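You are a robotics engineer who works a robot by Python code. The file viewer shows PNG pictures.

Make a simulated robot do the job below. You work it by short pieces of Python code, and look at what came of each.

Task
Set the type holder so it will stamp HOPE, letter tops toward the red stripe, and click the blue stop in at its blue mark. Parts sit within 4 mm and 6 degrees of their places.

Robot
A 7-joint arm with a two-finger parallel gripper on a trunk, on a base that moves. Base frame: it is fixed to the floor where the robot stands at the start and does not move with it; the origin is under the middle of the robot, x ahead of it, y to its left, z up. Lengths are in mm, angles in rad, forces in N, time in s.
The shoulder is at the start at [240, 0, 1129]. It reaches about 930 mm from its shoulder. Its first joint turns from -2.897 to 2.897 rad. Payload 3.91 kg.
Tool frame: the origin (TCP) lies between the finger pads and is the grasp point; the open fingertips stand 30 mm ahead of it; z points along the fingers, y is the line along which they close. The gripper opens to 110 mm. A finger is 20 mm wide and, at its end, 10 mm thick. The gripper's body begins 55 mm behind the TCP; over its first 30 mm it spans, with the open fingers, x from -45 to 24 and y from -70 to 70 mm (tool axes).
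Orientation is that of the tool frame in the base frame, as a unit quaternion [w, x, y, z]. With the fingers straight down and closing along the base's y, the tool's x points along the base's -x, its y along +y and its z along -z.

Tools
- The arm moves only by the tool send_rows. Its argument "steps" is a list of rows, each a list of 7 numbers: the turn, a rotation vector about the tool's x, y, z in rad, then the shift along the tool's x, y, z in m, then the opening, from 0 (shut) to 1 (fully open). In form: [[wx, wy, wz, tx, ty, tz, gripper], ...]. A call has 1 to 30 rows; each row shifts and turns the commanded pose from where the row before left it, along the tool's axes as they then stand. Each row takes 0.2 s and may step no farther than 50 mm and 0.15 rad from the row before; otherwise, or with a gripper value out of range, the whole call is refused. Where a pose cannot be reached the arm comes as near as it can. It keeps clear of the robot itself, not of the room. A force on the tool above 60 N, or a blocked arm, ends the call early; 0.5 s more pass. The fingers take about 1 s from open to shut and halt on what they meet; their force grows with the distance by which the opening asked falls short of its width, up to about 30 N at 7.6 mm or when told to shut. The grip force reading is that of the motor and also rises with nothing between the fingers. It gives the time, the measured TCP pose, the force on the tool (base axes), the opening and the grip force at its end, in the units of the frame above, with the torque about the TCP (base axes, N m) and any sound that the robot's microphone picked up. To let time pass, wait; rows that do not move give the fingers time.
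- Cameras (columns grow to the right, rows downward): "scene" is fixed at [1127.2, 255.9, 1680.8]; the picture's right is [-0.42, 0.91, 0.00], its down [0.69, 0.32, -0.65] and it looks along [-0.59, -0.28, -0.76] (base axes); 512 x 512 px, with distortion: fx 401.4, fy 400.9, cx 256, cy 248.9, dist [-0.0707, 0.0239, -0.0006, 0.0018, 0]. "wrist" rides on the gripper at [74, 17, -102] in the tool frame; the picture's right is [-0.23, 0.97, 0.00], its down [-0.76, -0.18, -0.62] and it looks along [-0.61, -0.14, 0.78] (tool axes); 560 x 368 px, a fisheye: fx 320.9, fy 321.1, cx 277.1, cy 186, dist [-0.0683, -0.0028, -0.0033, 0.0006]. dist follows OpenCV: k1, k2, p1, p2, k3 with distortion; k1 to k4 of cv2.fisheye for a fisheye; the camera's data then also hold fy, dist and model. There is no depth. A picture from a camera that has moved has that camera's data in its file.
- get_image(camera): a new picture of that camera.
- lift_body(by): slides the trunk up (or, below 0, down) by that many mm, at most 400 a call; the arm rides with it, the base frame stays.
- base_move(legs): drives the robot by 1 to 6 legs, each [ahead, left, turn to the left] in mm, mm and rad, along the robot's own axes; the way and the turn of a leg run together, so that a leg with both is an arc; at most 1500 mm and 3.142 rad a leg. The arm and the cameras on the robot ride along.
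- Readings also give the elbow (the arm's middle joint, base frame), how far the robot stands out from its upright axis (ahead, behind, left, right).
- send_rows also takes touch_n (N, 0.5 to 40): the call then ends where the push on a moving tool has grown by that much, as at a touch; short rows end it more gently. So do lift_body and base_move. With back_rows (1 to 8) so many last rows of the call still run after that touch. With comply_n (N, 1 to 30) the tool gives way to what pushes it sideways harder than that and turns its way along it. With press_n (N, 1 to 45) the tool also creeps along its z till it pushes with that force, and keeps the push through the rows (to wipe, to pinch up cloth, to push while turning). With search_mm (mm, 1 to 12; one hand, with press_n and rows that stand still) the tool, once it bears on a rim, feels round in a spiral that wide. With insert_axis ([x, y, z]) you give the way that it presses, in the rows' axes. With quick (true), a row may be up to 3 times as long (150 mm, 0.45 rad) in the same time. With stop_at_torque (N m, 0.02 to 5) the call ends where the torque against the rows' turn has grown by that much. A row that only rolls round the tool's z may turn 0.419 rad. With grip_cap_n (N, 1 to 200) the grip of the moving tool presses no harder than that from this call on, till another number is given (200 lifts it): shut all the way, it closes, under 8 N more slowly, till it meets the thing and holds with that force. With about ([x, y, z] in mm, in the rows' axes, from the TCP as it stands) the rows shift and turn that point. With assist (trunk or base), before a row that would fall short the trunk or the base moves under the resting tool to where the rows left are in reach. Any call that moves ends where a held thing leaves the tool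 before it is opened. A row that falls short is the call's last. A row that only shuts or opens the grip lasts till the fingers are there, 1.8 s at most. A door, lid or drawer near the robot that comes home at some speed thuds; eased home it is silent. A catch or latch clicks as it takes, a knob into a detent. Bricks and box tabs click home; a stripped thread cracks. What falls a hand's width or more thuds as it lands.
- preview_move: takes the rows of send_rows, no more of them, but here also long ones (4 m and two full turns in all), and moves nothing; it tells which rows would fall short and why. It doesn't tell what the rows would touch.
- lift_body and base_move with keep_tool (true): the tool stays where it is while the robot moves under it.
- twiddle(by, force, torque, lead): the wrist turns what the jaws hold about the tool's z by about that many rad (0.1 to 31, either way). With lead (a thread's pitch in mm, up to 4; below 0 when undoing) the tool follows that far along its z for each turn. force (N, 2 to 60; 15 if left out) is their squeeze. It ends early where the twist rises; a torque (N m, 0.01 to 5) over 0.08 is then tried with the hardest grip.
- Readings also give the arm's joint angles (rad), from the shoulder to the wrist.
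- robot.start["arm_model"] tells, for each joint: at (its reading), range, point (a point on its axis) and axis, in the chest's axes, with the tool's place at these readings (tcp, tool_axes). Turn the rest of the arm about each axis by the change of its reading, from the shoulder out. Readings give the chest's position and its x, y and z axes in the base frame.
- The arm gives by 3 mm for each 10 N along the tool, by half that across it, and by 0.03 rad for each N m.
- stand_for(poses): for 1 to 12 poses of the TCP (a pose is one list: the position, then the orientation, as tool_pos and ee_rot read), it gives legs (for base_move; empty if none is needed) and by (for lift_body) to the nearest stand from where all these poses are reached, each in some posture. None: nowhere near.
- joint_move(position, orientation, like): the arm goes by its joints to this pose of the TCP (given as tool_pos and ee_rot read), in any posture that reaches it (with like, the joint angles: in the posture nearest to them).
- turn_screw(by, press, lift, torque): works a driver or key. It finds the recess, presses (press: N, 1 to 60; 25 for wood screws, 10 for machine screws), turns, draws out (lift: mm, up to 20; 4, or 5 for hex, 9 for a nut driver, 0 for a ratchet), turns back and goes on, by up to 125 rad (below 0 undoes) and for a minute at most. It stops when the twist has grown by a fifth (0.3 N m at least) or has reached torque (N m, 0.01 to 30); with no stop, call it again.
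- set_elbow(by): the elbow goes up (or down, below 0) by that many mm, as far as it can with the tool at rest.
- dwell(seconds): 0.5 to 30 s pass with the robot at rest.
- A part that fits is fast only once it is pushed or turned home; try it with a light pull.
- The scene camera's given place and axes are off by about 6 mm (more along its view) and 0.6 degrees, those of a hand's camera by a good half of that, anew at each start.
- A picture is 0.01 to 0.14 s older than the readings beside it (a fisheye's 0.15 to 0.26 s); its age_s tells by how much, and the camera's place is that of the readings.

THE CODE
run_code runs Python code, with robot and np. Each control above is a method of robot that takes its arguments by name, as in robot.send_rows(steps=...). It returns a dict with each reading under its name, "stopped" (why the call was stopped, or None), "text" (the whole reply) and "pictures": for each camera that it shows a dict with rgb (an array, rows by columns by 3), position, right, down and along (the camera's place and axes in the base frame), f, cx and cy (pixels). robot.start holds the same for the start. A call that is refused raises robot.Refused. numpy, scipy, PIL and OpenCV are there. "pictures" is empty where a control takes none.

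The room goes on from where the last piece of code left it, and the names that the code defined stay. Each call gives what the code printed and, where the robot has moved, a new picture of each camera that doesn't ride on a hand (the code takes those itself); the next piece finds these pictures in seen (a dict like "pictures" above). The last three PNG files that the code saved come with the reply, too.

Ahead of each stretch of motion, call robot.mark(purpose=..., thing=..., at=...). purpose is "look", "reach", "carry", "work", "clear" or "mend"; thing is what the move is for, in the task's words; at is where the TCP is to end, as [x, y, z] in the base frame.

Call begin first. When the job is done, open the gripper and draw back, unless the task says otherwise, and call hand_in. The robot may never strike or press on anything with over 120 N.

Request:
begin()

```text
The code runs in /workdir/runs/start0.
clock: 0.0
tool_pos: [441.5, 365.6, 1110.5]
ee_rot: [0.0, 0.0, 1.0, 0.001]
ft_force: [0.1, 1.1, -0.7]
torque: [0.01, -0.01, 0.0]
grip_width: 110.2
grasp_force: 0.0
joint angles: [-2.046, 1.684, 1.14, 1.97, -1.857, -1.916, -0.002]
elbow: [106.3, 329.0, 1184.2]
trunk travel left (down, up): [-644.0, 39.0]
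robot x, y, heading: [-0.8, 3.8, 0.001]
stands out: [486.0, 340.0, 435.0, 340.0]
chest position: [139.9, -0.8, 1128.6]
chest axes: [[1.0, 0.0, 0.0], [0.0, 1.0, 0.0], [0.0, 0.0, 1.0]]
at 0 s; pictures: scene
```

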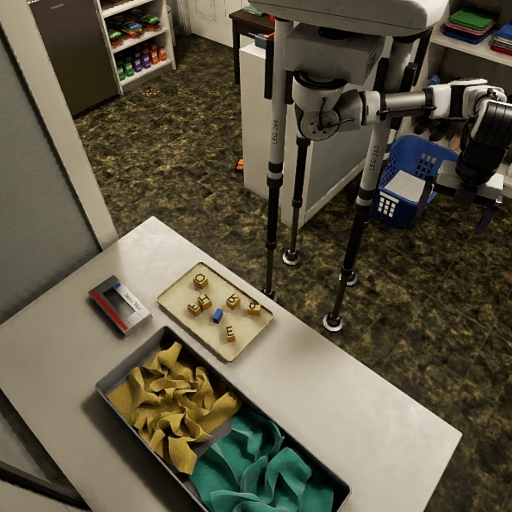

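```python
from PIL import Image
import cv2
print(robot.start.keys())
print(robot.start['arm_model'])
p=robot.start['pictures']['scene']
print({k:v for k,v in p.items() if k!='rgb'})
im=Image.fromarray(p['rgb'])
im.crop((70,240,290,380)).resize((1320,840),Image.LANCZOS).save('a.png')
w=robot.get_image(camera='wrist')
print(w['text'])
pw=w['pictures']['wrist']
print({k:v for k,v in pw.items() if k!='rgb'})
Image.fromarray(pw['rgb']).resize((1120,736),Image.LANCZOS).save('w.png')
```

```text
dict_keys(['stopped', 'text', 'clock', 'tool_pos', 'ee_rot', 'ft_force', 'torque', 'grip_width', 'grasp_force', 'joint angles', 'elbow', 'trunk travel left (down, up)', 'robot x, y, heading', 'stands out', 'chest position', 'chest axes', 'pictures', 'arm_model'])
{'at': [-2.04553, 1.68372, 1.13918, 1.97065, -1.85773, -1.91672, -0.0014], 'range': [[-2.86234, 2.86234], [-1.15192, 2.16421], [-2.56563, 2.56563], [0.03491, 2.56563], [-2.86234, 2.86234], [-2.00713, 2.00713], [-3.00197, 3.00197]], 'point': [[100.0, 0.0, 100.0], [100.0, 0.0, 0.0], [50.9, 95.4, 12.2], [-34.3, 331.3, 55.3], [70.8, 365.1, 103.7], [301.1, 365.0, 186.7], [301.1, 365.0, 116.7]], 'axis': [[0.0, 0.0, -1.0], [0.8894, 0.4571, 0.0], [-0.4542, 0.8837, 0.1128], [0.3253, 0.2823, -0.9025], [0.9408, -0.0003, 0.339], [-0.0005, -1.0, 0.0006], [-0.0001, -0.0006, -1.0]], 'slides': [False, False, False, False, False, False, False], 'tcp': [301.0, 364.9, -18.3], 'tool_axes': [[-1.0, -0.0008, 0.0001], [-0.0008, 1.0, -0.0006], [-0.0001, -0.0006, -1.0]]}
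{'position': array([1127.2,  255.9, 1680.8]), 'right': array([-0.4224,  0.9064,  0.    ]), 'down': array([ 0.6872,  0.3202, -0.6521]), 'along': array([-0.5911, -0.2754, -0.7581]), 'f': 401.4, 'cx': 256.0, 'cy': 248.9, 'fy': 400.9, 'dist': array([-0.0707,  0.0239, -0.0006,  0.0018,  0.    ]), 'model': 'radial', 'age_s': 0.044}
taken
{'position': array([ 367. ,  383.2, 1212.4]), 'right': array([ 2.249e-01,  9.743e-01, -3.000e-04]), 'down': array([ 0.762 , -0.1758,  0.6232]), 'along': array([ 0.6073, -0.1404, -0.782 ]), 'f': 320.9, 'cx': 277.1, 'cy': 186.0, 'fy': 321.1, 'dist': array([-0.0683, -0.0028, -0.0033,  0.0006]), 'model': 'fisheye', 'age_s': 0.19}
at 0 s; pictures: a.png, w.png
```

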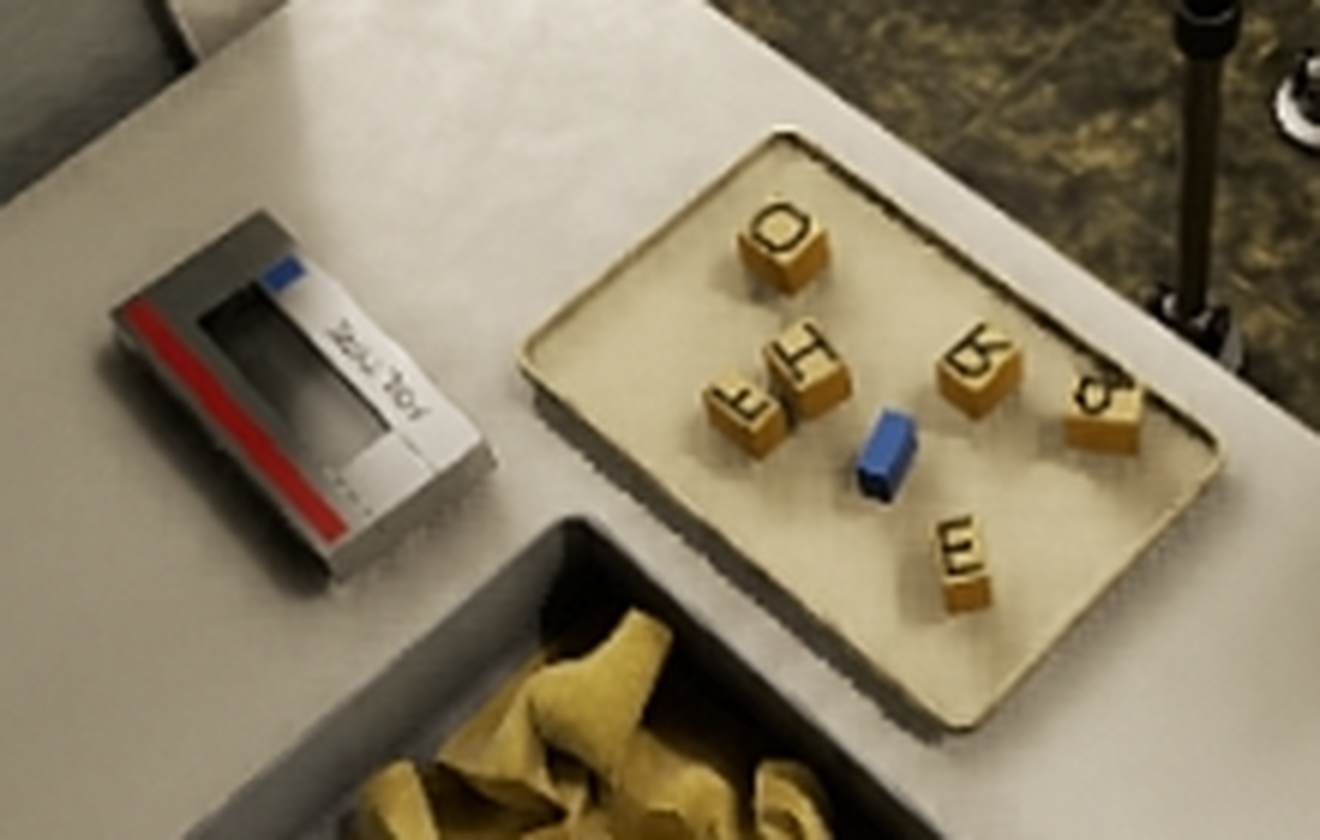

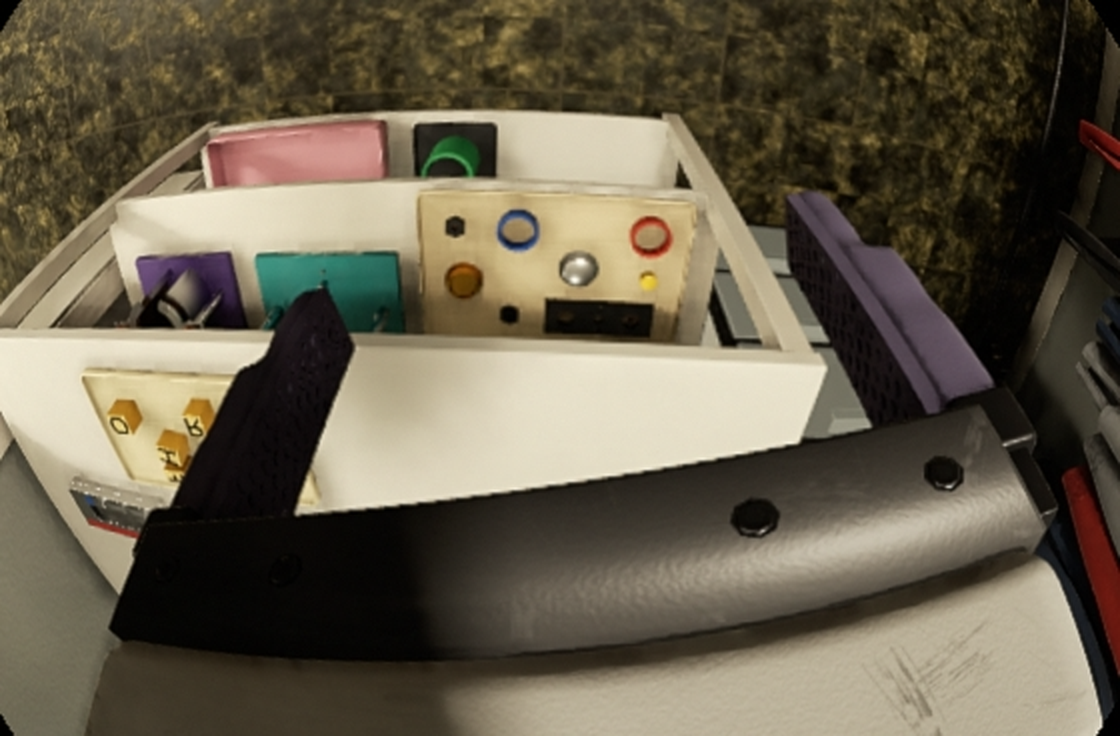

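```python
from scipy.spatial.transform import Rotation as Rot
from scipy.optimize import least_squares
def KD(p):
    return np.array([[p['f'],0,p['cx']],[0,p.get('fy',p['f']),p['cy']],[0,0,1.]]), np.array(p['dist'],float)
def camR(p):
    R=np.array([p['right'],p['down'],p['along']],float).T
    u,s,vt=np.linalg.svd(R); return u@vt
def rays(p,uv):
    K,D=KD(p); uv=np.array(uv,float).reshape(-1,1,2)
    if p['model']=='fisheye': n=cv2.fisheye.undistortPoints(uv,K,D)
    else: n=cv2.undistortPoints(uv,K,D)
    n=n.reshape(-1,2); d=np.c_[n,np.ones(len(n))]@camR(p).T
    return d/np.linalg.norm(d,axis=1)[:,None]
def proj(p,P):
    K,D=KD(p); P=np.array(P,float).reshape(-1,3)
    c=(P-p['position'])@camR(p)
    if p['model']=='fisheye':
        r=np.hypot(c[:,0],c[:,1]); th=np.arctan2(r,c[:,2])
        td=th*(1+D[0]*th**2+D[1]*th**4+D[2]*th**6+D[3]*th**8)
        s=td/np.maximum(r,1e-9)
        return np.c_[K[0,0]*c[:,0]*s+K[0,2],K[1,1]*c[:,1]*s+K[1,2]]
    x=c[:,0]/c[:,2];y=c[:,1]/c[:,2];r2=x*x+y*y
    k=1+D[0]*r2+D[1]*r2*r2+D[4]*r2**3
    xd=x*k+2*D[2]*x*y+D[3]*(r2+2*x*x); yd=y*k+D[2]*(r2+2*y*y)+2*D[3]*x*y
    return np.c_[K[0,0]*xd+K[0,2],K[1,1]*yd+K[1,2]]
def onz(p,uv,z):
    d=rays(p,uv); o=np.array(p['position']); return o+d*((z-o[2])/d[:,2])[:,None]
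def tri(obs):
    A=np.zeros((3,3));b=np.zeros(3);L=[]
    for p,uv in obs:
        d=rays(p,uv)[0];M=np.eye(3)-np.outer(d,d);A+=M;b+=M@p['position'];L.append((M,p['position']))
    X=np.linalg.solve(A,b); return X,[round(float(np.linalg.norm(M@(X-o))),1) for M,o in L]
def ortho(p,x0,x1,y0,y1,z,s=4):
    # top view: up=+x, right=-y
    xs=np.arange(x1,x0,-1/s); ys=np.arange(y1,y0,-1/s)
    Y,X=np.meshgrid(ys,xs)
    uv=proj(p,np.c_[X.ravel(),Y.ravel(),np.full(X.size,z)]).astype(np.float32)
    return cv2.remap(p['rgb'],uv[:,0].reshape(X.shape),uv[:,1].reshape(X.shape),cv2.INTER_CUBIC)
def grid(img,x0,x1,y0,y1,s,step=20):
    img=img.copy()
    for x in range(int(np.ceil(x0/step)*step),int(x1)+1,step):
        r=int((x1-x)*s); cv2.line(img,(0,r),(12,r),(0,255,255),1); cv2.putText(img,str(x),(14,r+4),0,0.4,(0,255,255),1)
        for y in range(int(np.ceil(y0/step)*step),int(y1)+1,step):
            c=int((y1-y)*s); cv2.circle(img,(c,r),1,(0,255,255),-1)
    for y in range(int(np.ceil(y0/step)*step),int(y1)+1,step):
        c=int((y1-y)*s); cv2.line(img,(c,0),(c,12),(0,255,255),1); cv2.putText(img,str(y),(c-14,24),0,0.4,(0,255,255),1)
    return img
def crop(p,u0,v0,u1,v1,s,name):
    Image.fromarray(p['rgb']).crop((u0,v0,u1,v1)).resize(((u1-u0)*s,(v1-v0)*s),Image.BICUBIC).save(name)
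ps0=p; pw0=pw
S=lambda X,Y:(70+(X+.5)/6-.5,240+(Y+.5)/6-.5)
W=lambda X,Y:((X+.5)/2-.5,(Y+.5)/2-.5)
print('O',tri([(ps0,S(779,227)),(pw0,W(123,423))]))
print('R',tri([(ps0,S(980,352)),(pw0,W(196,424))]))
print('traycorner',tri([(ps0,S(783,130)),(pw0,W(84,371))]))
print('table corner',tri([(ps0,(461.5,434)),(pw0,W(825,366))]))
crop(pw0,20,170,180,280,8,'w.png')
```

```text
O (array([ 625.29274389, -138.15070916,  834.48418243]), [6.7, 6.7])
R (array([644.05328994, -31.02391268, 835.42763932]), [3.9, 3.9])
traycorner (array([ 563.86813386, -174.61585468,  813.4293645 ]), [6.9, 6.9])
table corner (array([729.0927312 , 542.79830532, 805.69781709]), [2.6, 2.6])
at 0 s; pictures: w.png
```

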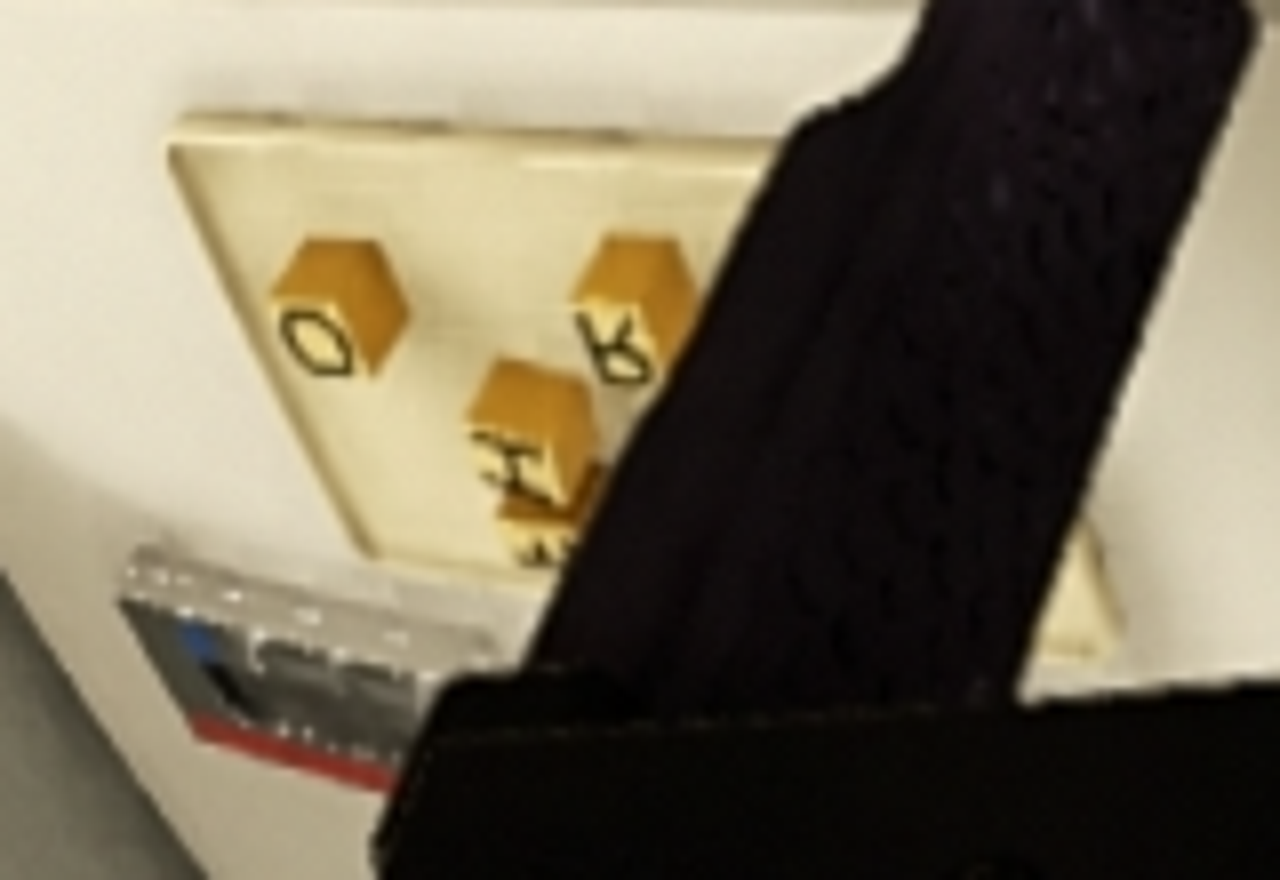

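```python
def shot(cam,n=6):
    ims=[robot.get_image(camera=cam)['pictures'][cam] for i in range(n)]
    q=dict(ims[-1]); q['rgb']=np.clip(np.mean([i['rgb'].astype(float) for i in ims],0)+.5,0,255).astype(np.uint8); return q
ps0=shot('scene')
o=ortho(ps0,540,880,-340,120,833,3)
Image.fromarray(grid(o,540,880,-340,120,3)).save('a.png')
o=ortho(ps0,300,1250,-600,700,805,1)
Image.fromarray(grid(o,300,1250,-600,700,1,100)).save('b.png')
```

```text
at 0 s; pictures: a.png, b.png
```

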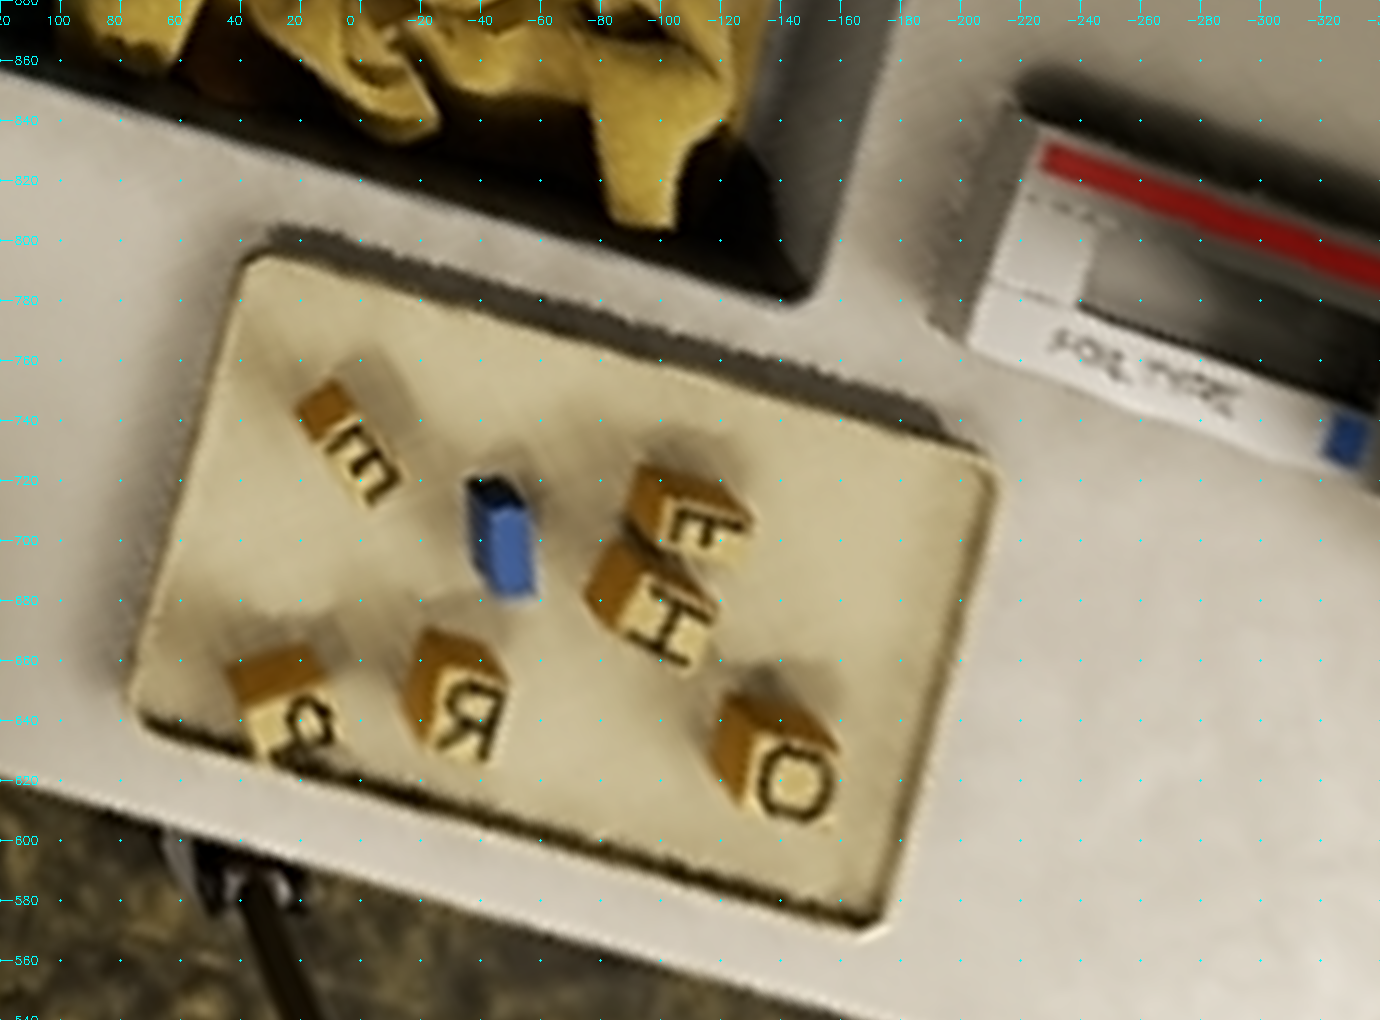

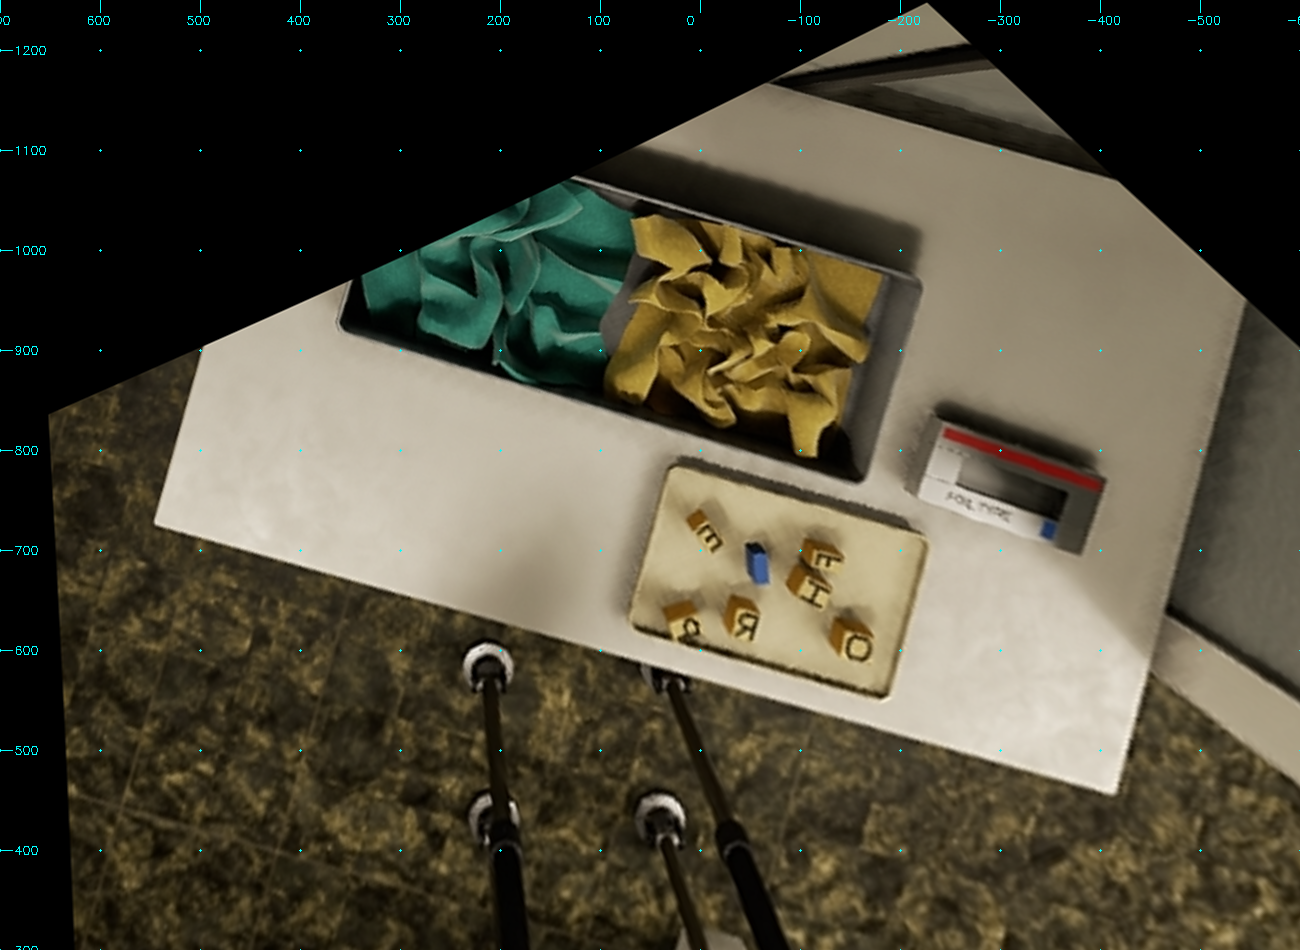

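```python
def q2R(q): return Rot.from_quat([q[1],q[2],q[3],q[0]]).as_matrix()
def R2q(R): 
    q=Rot.from_matrix(R).as_quat(); return [q[3],q[0],q[1],q[2]]
def Ry(deg):  # fingers down, tool y at this heading
    a=np.radians(deg); y=np.array([np.cos(a),np.sin(a),0]); z=np.array([0,0,-1.]); return np.c_[np.cross(y,z),y,z]
def head(R): return np.degrees(np.arctan2(R[1,1],R[0,1]))
last=robot.start
cmd={'p':np.array(last['tool_pos'],float),'R':q2R(last['ee_rot']),'g':1.0}
def mkrows(poses,p=None,R=None):
    p=cmd['p'] if p is None else p; R=cmd['R'] if R is None else R; rows=[]
    for P,Q,g in poses:
        rows.append([*Rot.from_matrix(R.T@Q).as_rotvec(),*(R.T@(P-p)/1000),float(np.clip(g,0,1))]); p,R=P,Q
    return [[float(v) for v in r] for r in rows]
def path(pts,R1,g1=None,vmax=40,wmax=0.13,rspan=(0,1),nmin=2):
    # Bezier through control points, eased
    p0,R0,g0=cmd['p'],cmd['R'],cmd['g']; g1=g0 if g1 is None else g1
    C=np.array([p0]+[np.array(x,float) for x in pts])
    from math import comb
    n=len(C)-1; t=np.linspace(0,1,400)
    B=sum(comb(n,i)*((1-t)**(n-i)*t**i)[:,None]*C[i] for i in range(n+1))
    s=np.r_[0,np.cumsum(np.linalg.norm(np.diff(B,axis=0),axis=1))]; L=s[-1]; s=s/L if L>1e-6 else t
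    rv=Rot.from_matrix(R0.T@R1).as_rotvec()
    for N in range(nmin,60):
        v=np.minimum(1,np.minimum(np.arange(N)+1,N-np.arange(N))/2.5); u=np.cumsum(v)/v.sum()
        out=[]
        for k in u:
            P=np.array([np.interp(k,s,B[:,j]) for j in range(3)])
            f=np.clip((k-rspan[0])/(rspan[1]-rspan[0]),0,1)
            out.append((P,R0@Rot.from_rotvec(rv*f).as_matrix(),g0+(g1-g0)*k))
        r=np.array(mkrows(out))
        if np.linalg.norm(r[:,:3],axis=1).max()<=wmax and np.linalg.norm(r[:,3:6],axis=1).max()*1000<=vmax: break
    return out
def show(r):
    R=q2R(r['ee_rot'])
    print('t',r['clock'],'pos',r['tool_pos'],'head %.2f'%head(R),'z',np.round(R[:,2],4),'F',r['ft_force'],'T',r['torque'],'w',r['grip_width'],'gf',r['grasp_force'],'stop',r['stopped'])
def go(poses,**kw):
    global last
    r=robot.send_rows(steps=mkrows(poses),**kw); last=r
    cmd['p'],cmd['R'],cmd['g']=poses[-1]
    if r['stopped']: cmd['p']=np.array(r['tool_pos'],float); cmd['R']=q2R(r['ee_rot'])
    show(r); print('cmd',np.round(cmd['p'],1)); return r
Rt0=q2R(robot.start['ee_rot'])
camT=Rt0.T@(pw0['position']-np.array(robot.start['tool_pos'])); camRt=Rt0.T@camR(pw0)
print(camT,camRt)
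def virt(P,R):
    q=dict(pw0); q['position']=np.array(P)+R@camT; M=R@camRt; q['right'],q['down'],q['along']=M.T; return q
objs={'E':(725,-1,833),'P':(637,23,833),'O':(620,-145,833),'H':(672,-103,833),'S':(697,-50,833),'h1':(792,-242,828),'h2':(755,-350,828)}
for P,a in [((690,30,1060),40),((700,20,1050),36),((720,0,1040),33),((725,0,960),33),((725,0,900),33)]:
    print(P,a,{k:np.round(proj(virt(P,Ry(a)),v)[0]).tolist() for k,v in objs.items()})
pl=path([(620,120,1110),(705,15,1050)],Ry(36),1.0)
print(len(pl))
test=[pl[-1],(np.array([725,0,853.]),Ry(33),.5),(np.array([725,0,910.]),Ry(33),.5),(np.array([790,-250,900.]),Ry(-18),.5),(np.array([790,-250,855.]),Ry(-18),.5),(np.array([637,23,900.]),Ry(-65),.5),(np.array([637,23,853.]),Ry(-65),.5),(np.array([755,-350,855.]),Ry(-18),.5),(np.array([620,-145,853.]),Ry(-20),.5),(np.array([672,-103,853.]),Ry(65),.5)]
print(robot.preview_move(steps=mkrows(test))['text'])
pw0=shot('wrist'); views=[dict(p=pw0,P=np.array(robot.start['tool_pos']),R=Rt0,w=110.2)]
```

```text
[  74.5          17.8037646  -101.86459624] [[-0.22494668 -0.76200705 -0.60724315]
 [ 0.97436857 -0.17450593 -0.14196327]
 [ 0.00220948 -0.62361281  0.78173025]]
(690, 30, 1060) 40 {'E': [293.0, 83.0], 'P': [228.0, 31.0], 'O': [165.0, 148.0], 'H': [213.0, 137.0], 'S': [250.0, 109.0], 'h1': [256.0, 236.0], 'h2': [212.0, 266.0]}
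(700, 20, 1050) 36 {'E': [292.0, 74.0], 'P': [220.0, 24.0], 'O': [165.0, 149.0], 'H': [213.0, 135.0], 'S': [249.0, 103.0], 'h1': [265.0, 236.0], 'h2': [222.0, 268.0]}
(720, 0, 1040) 33 {'E': [282.0, 52.0], 'P': [204.0, 6.0], 'O': [155.0, 141.0], 'H': [204.0, 122.0], 'S': [239.0, 86.0], 'h1': [266.0, 229.0], 'h2': [224.0, 266.0]}
(725, 0, 960) 33 {'E': [277.0, 76.0], 'P': [174.0, 16.0], 'O': [128.0, 181.0], 'H': [182.0, 162.0], 'S': [223.0, 119.0], 'h1': [261.0, 274.0], 'h2': [216.0, 306.0]}
(725, 0, 900) 33 {'E': [276.0, 108.0], 'P': [142.0, 32.0], 'O': [105.0, 224.0], 'H': [164.0, 207.0], 'S': [210.0, 161.0], 'h1': [259.0, 316.0], 'h2': [211.0, 341.0]}
13
every row is in reach
at 0 s; pictures: scene
```

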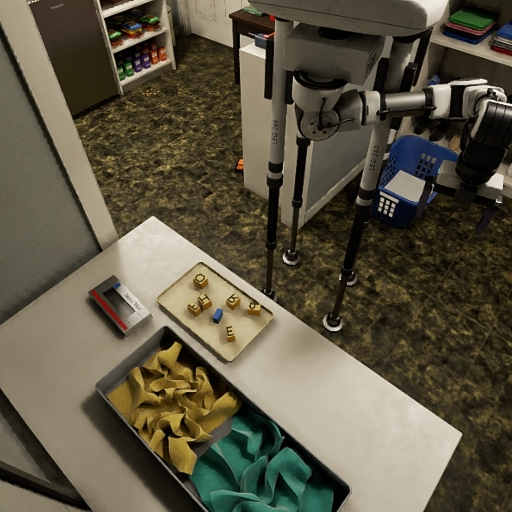

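```python
def look(name='w.png',s=2,n=6):
    q=shot('wrist',n); v=dict(p=q,P=np.array(last['tool_pos'],float),R=q2R(last['ee_rot']),w=last['grip_width']); views.append(v)
    Image.fromarray(q['rgb']).resize((560*s,368*s),Image.BICUBIC).save(name)
    print('view',len(views)-1,'cam-in-tool',np.round(v['R'].T@(q['position']-v['P']),2)); return q
robot.mark(purpose='reach',thing='E type',at=[725,0,853])
r=go(path([(640,110,1110),(708,14,985)],Ry(38),0.75,vmax=45))
print(r['text'])
q=look()
```

```text
t 3.4 pos [707.5, 13.3, 985.1] head 37.95 z [ 2.7e-03  9.0e-04 -1.0e+00] F [-0.3, 0.2, 1.4] T [0.01, 0.01, -0.01] w 82.0 gf 0.2 stop None
cmd [708.  14. 985.]
clock: 3.4
tool_pos: [707.5, 13.3, 985.1]
ee_rot: [0.001, 0.439, 0.899, 0.001]
ft_force: [-0.3, 0.2, 1.4]
torque: [0.01, 0.01, -0.01]
grip_width: 82.0
grasp_force: 0.2
joint angles: [-1.0, 1.761, 1.543, 1.92, -1.758, -1.531, -0.012]
elbow: [460.3, 278.0, 1197.4]
joints allow a turn about the tool's z of: [2.967, -3.142]
trunk travel left (down, up): [-644.0, 39.0]
robot x, y, heading: [-0.8, 3.8, 0.001]
stands out: [766.0, 340.0, 350.0, 340.0]
chest position: [140.0, -0.9, 1129.0]
chest axes: [[1.0, 0.0, -0.0001], [0.0, 1.0, 0.0001], [0.0001, -0.0001, 1.0]]
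view 1 cam-in-tool [  74.47   16.69 -101.62]
at 3 s; pictures: scene, w.png
```

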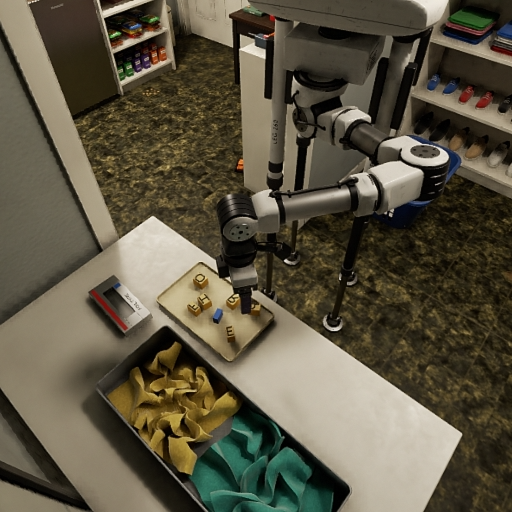

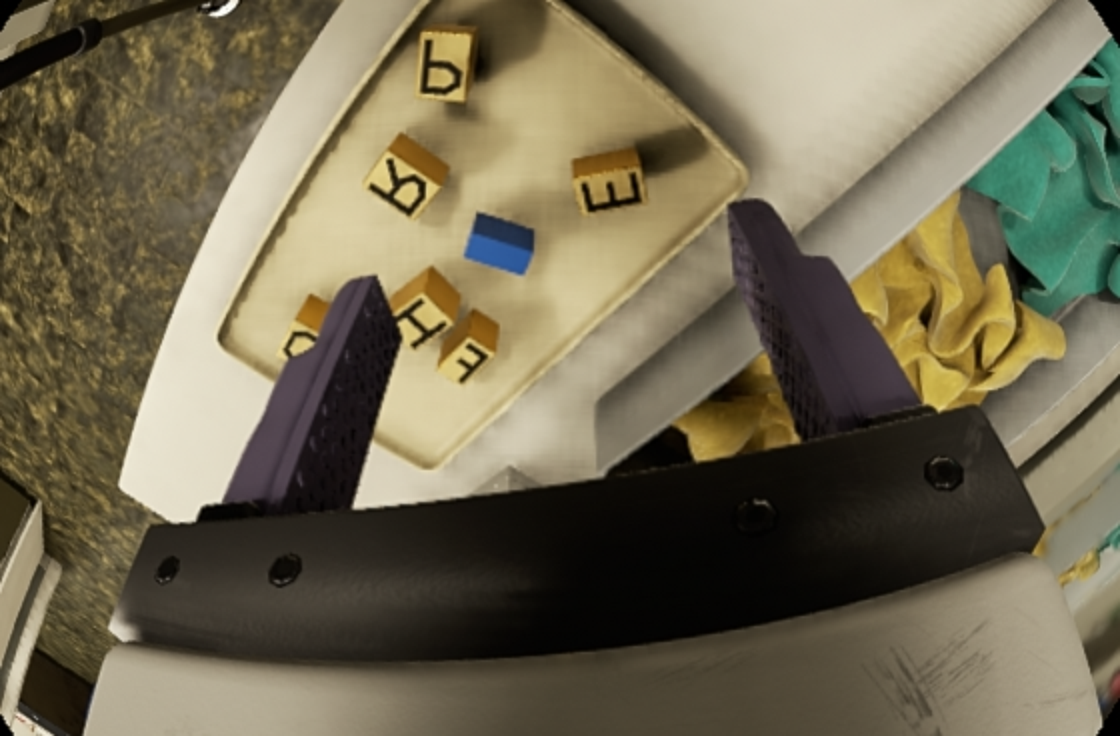

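```python
q=views[1]['p']
o=ortho(q,590,790,-180,80,833,5)
Image.fromarray(grid(o,590,790,-180,80,5)).save('a.png')
crop(q,170,0,350,150,7,'b.png')
```

```text
at 3 s; pictures: a.png, b.png
```

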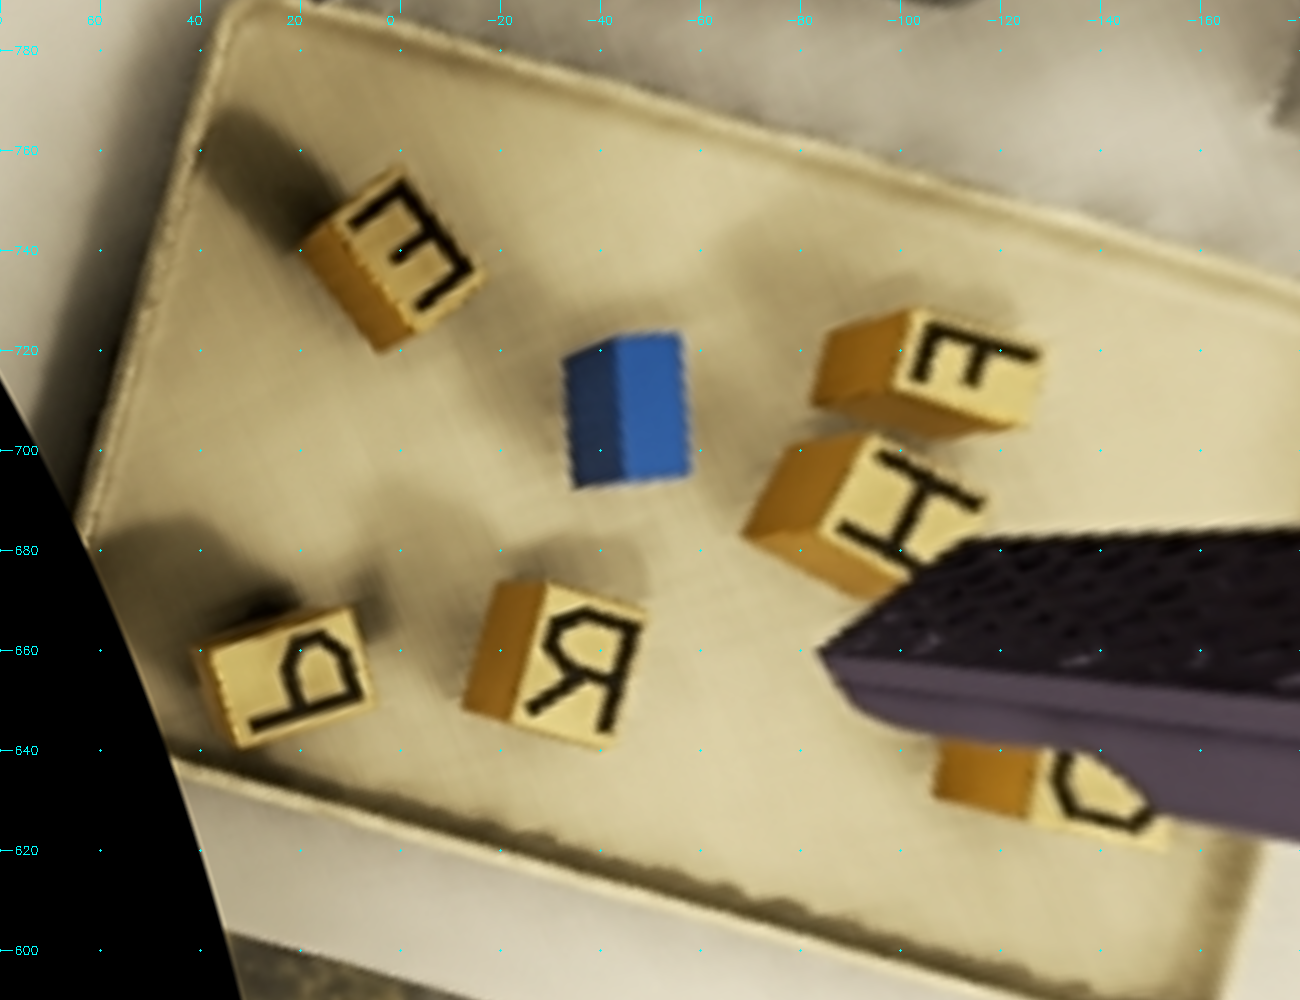

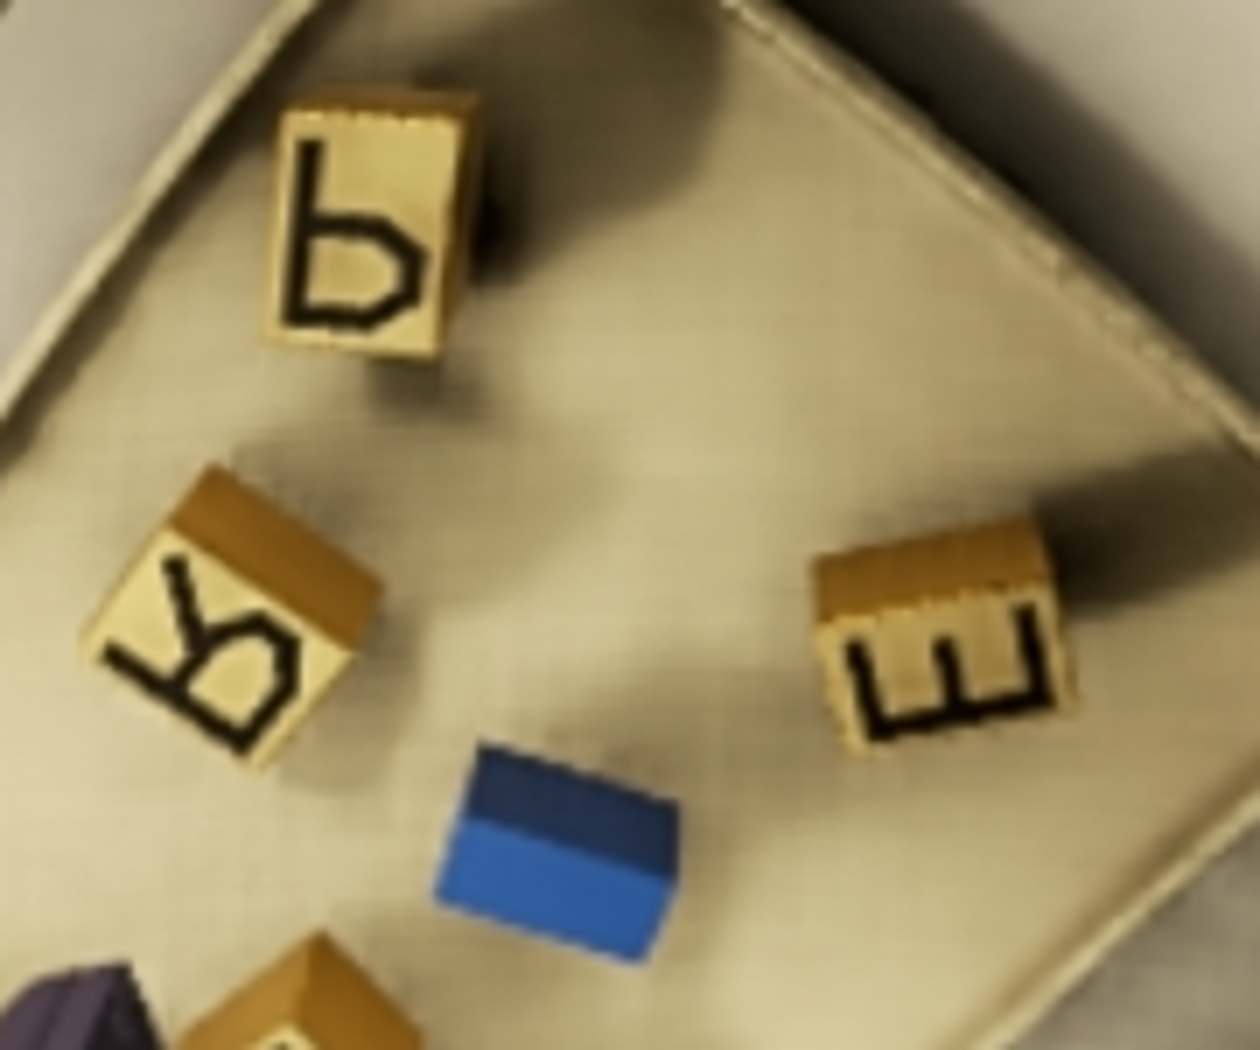

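```python
views[1]['scene']=shot('scene')
r=go(path([(730,3,950),(736,0,900)],Ry(37),0.5,vmax=30))
q=look()
views[-1]['scene']=shot('scene')
o=ortho(q,590,790,-180,80,833,5)
Image.fromarray(grid(o,590,790,-180,80,5)).save('a.png')
```

```text
t 4.9 pos [734.3, -1.1, 901.2] head 37.13 z [-2.7e-03 -9.0e-04 -1.0e+00] F [0.1, 0.0, -0.6] T [0.03, -0.02, -0.05] w 55.2 gf 0.0 stop None
cmd [736.   0. 900.]
view 2 cam-in-tool [  73.13   17.39 -102.38]
at 5 s; pictures: scene, w.png, a.png
```

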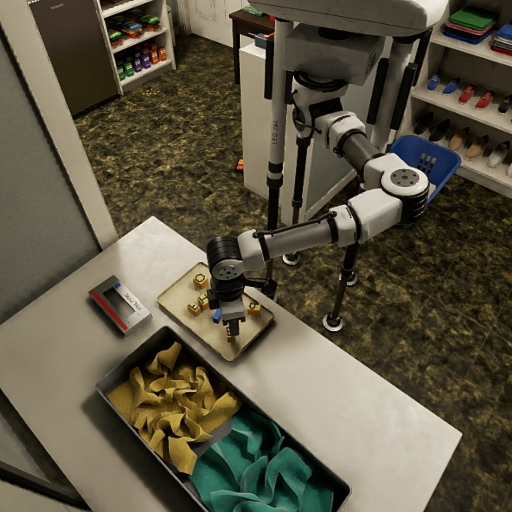

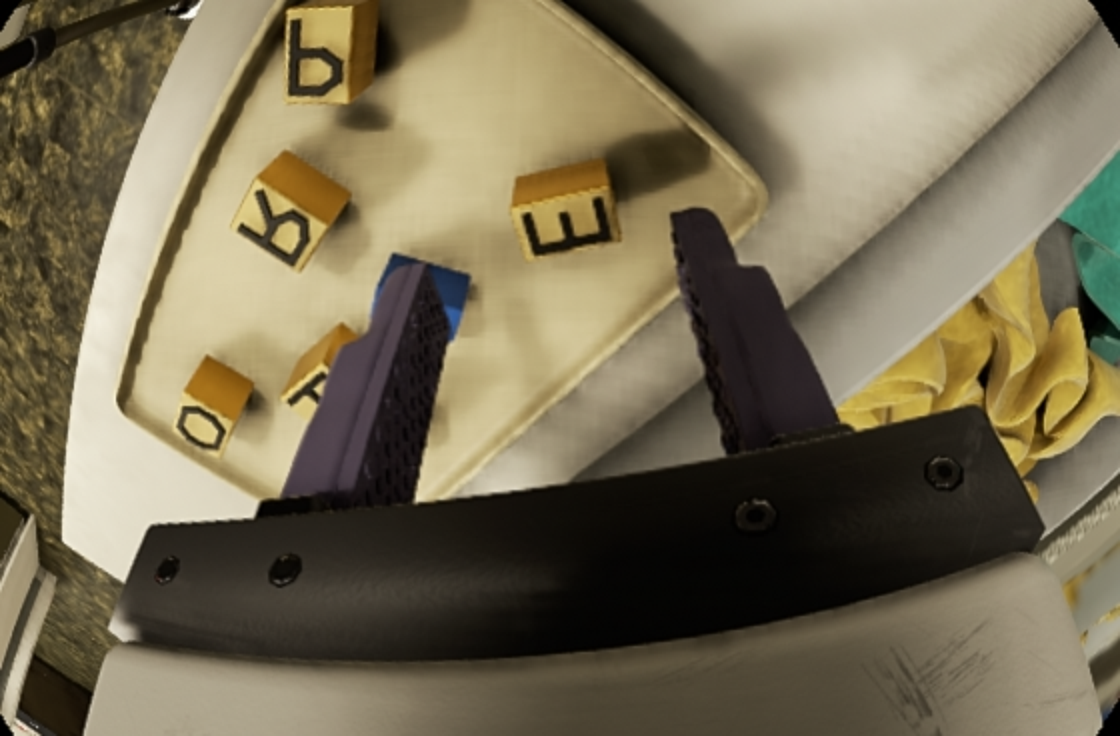

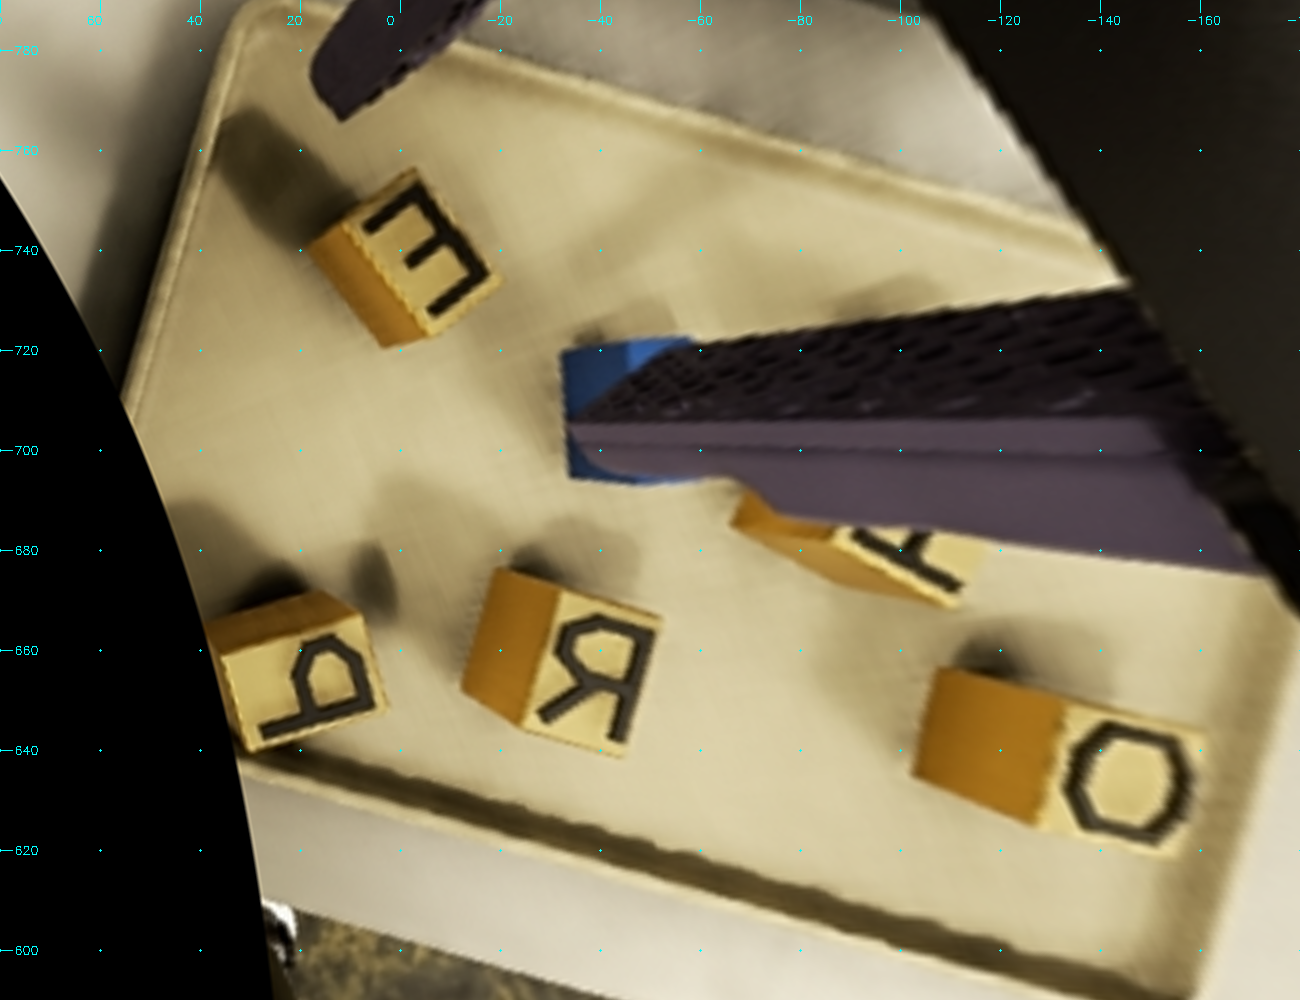

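```python
def meancam():
    T=np.mean([v['R'].T@(v['p']['position']-v['P']) for v in views],0)
    Rm=Rot.from_matrix([v['R'].T@camR(v['p']) for v in views]).mean().as_matrix()
    return T,Rm
camT,camRt=meancam(); print(camT,camRt.T)
def toolpose(v):
    R=camR(v['p'])@camRt.T; return v['p']['position']-R@camT,R
for v in views:
    P,R=toolpose(v); print(np.round(P,1),v['P'],round(head(R),2),np.round(R[:,2],4),np.round(v['R'][:,2],4))
def toolcam(dT=np.zeros(3),dr=np.zeros(3)):
    q=dict(pw0); q['position']=camT+dT; M=Rot.from_rotvec(dr).as_matrix()@camRt; q['right'],q['down'],q['along']=M.T; return q
def zoom(rgb,box,s,lines=(),pts=(),gamma=1.0):
    u0,v0,u1,v1=box
    a=(255*(rgb/255.)**gamma).astype(np.uint8)
    im=np.array(Image.fromarray(a).crop(box).resize(((u1-u0)*s,(v1-v0)*s),Image.BICUBIC))
    f=lambda uv:np.round(((np.array(uv)-[u0,v0]+.5)*s-.5)*16).astype(np.int32)
    for l in lines: cv2.polylines(im,[f(l)],False,(0,255,0),1,cv2.LINE_AA,4)
    for x in pts: cv2.circle(im,tuple(int(k) for k in f(x)),32,(255,0,0),-1,cv2.LINE_AA,4)
    return im
def seg(a,b,n=12): return np.linspace(a,b,n)
def fingerlines(c,w):
    L=[]
    for s in(-1,1):
        y=s*w/2
        L+= [proj(c,seg((10,y,-50),(10,y,30))),proj(c,seg((10,y,30),(-10,y,30))),proj(c,seg((-10,y,30),(-10,y,-50))),proj(c,seg((10,y,30),(10,y+s*10,30)))]
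    return L
c=toolcam()
for i,n in zip(range(3),'abc'):
    v=views[i]
    Image.fromarray(zoom(v['p']['rgb'],(90,80,490,270),4,fingerlines(c,v['w']),gamma=0.55)).save(n+'.png')
```

```text
[  74.03511859   17.29682683 -101.95666747] [[-2.26159139e-01  9.74090127e-01  6.84871395e-04]
 [-7.61742415e-01 -1.76419057e-01 -6.23397794e-01]
 [-6.07124812e-01 -1.41508804e-01  7.81904548e-01]]
[ 441.   366.  1110.4] [ 441.5  365.6 1110.5] 90.07 [-1.e-04  5.e-04 -1.e+00] [ 0.     0.002 -1.   ]
[706.8  13.3 984.8] [707.5  13.3 985.1] 37.98 [ 3.1e-03  9.0e-04 -1.0e+00] [ 2.7e-03  9.0e-04 -1.0e+00]
[734.9  -1.7 901.6] [734.3  -1.1 901.2] 37.03 [-0.0019  0.     -1.    ] [-2.7e-03 -9.0e-04 -1.0e+00]
at 5 s; pictures: a.png, b.png, c.png
```

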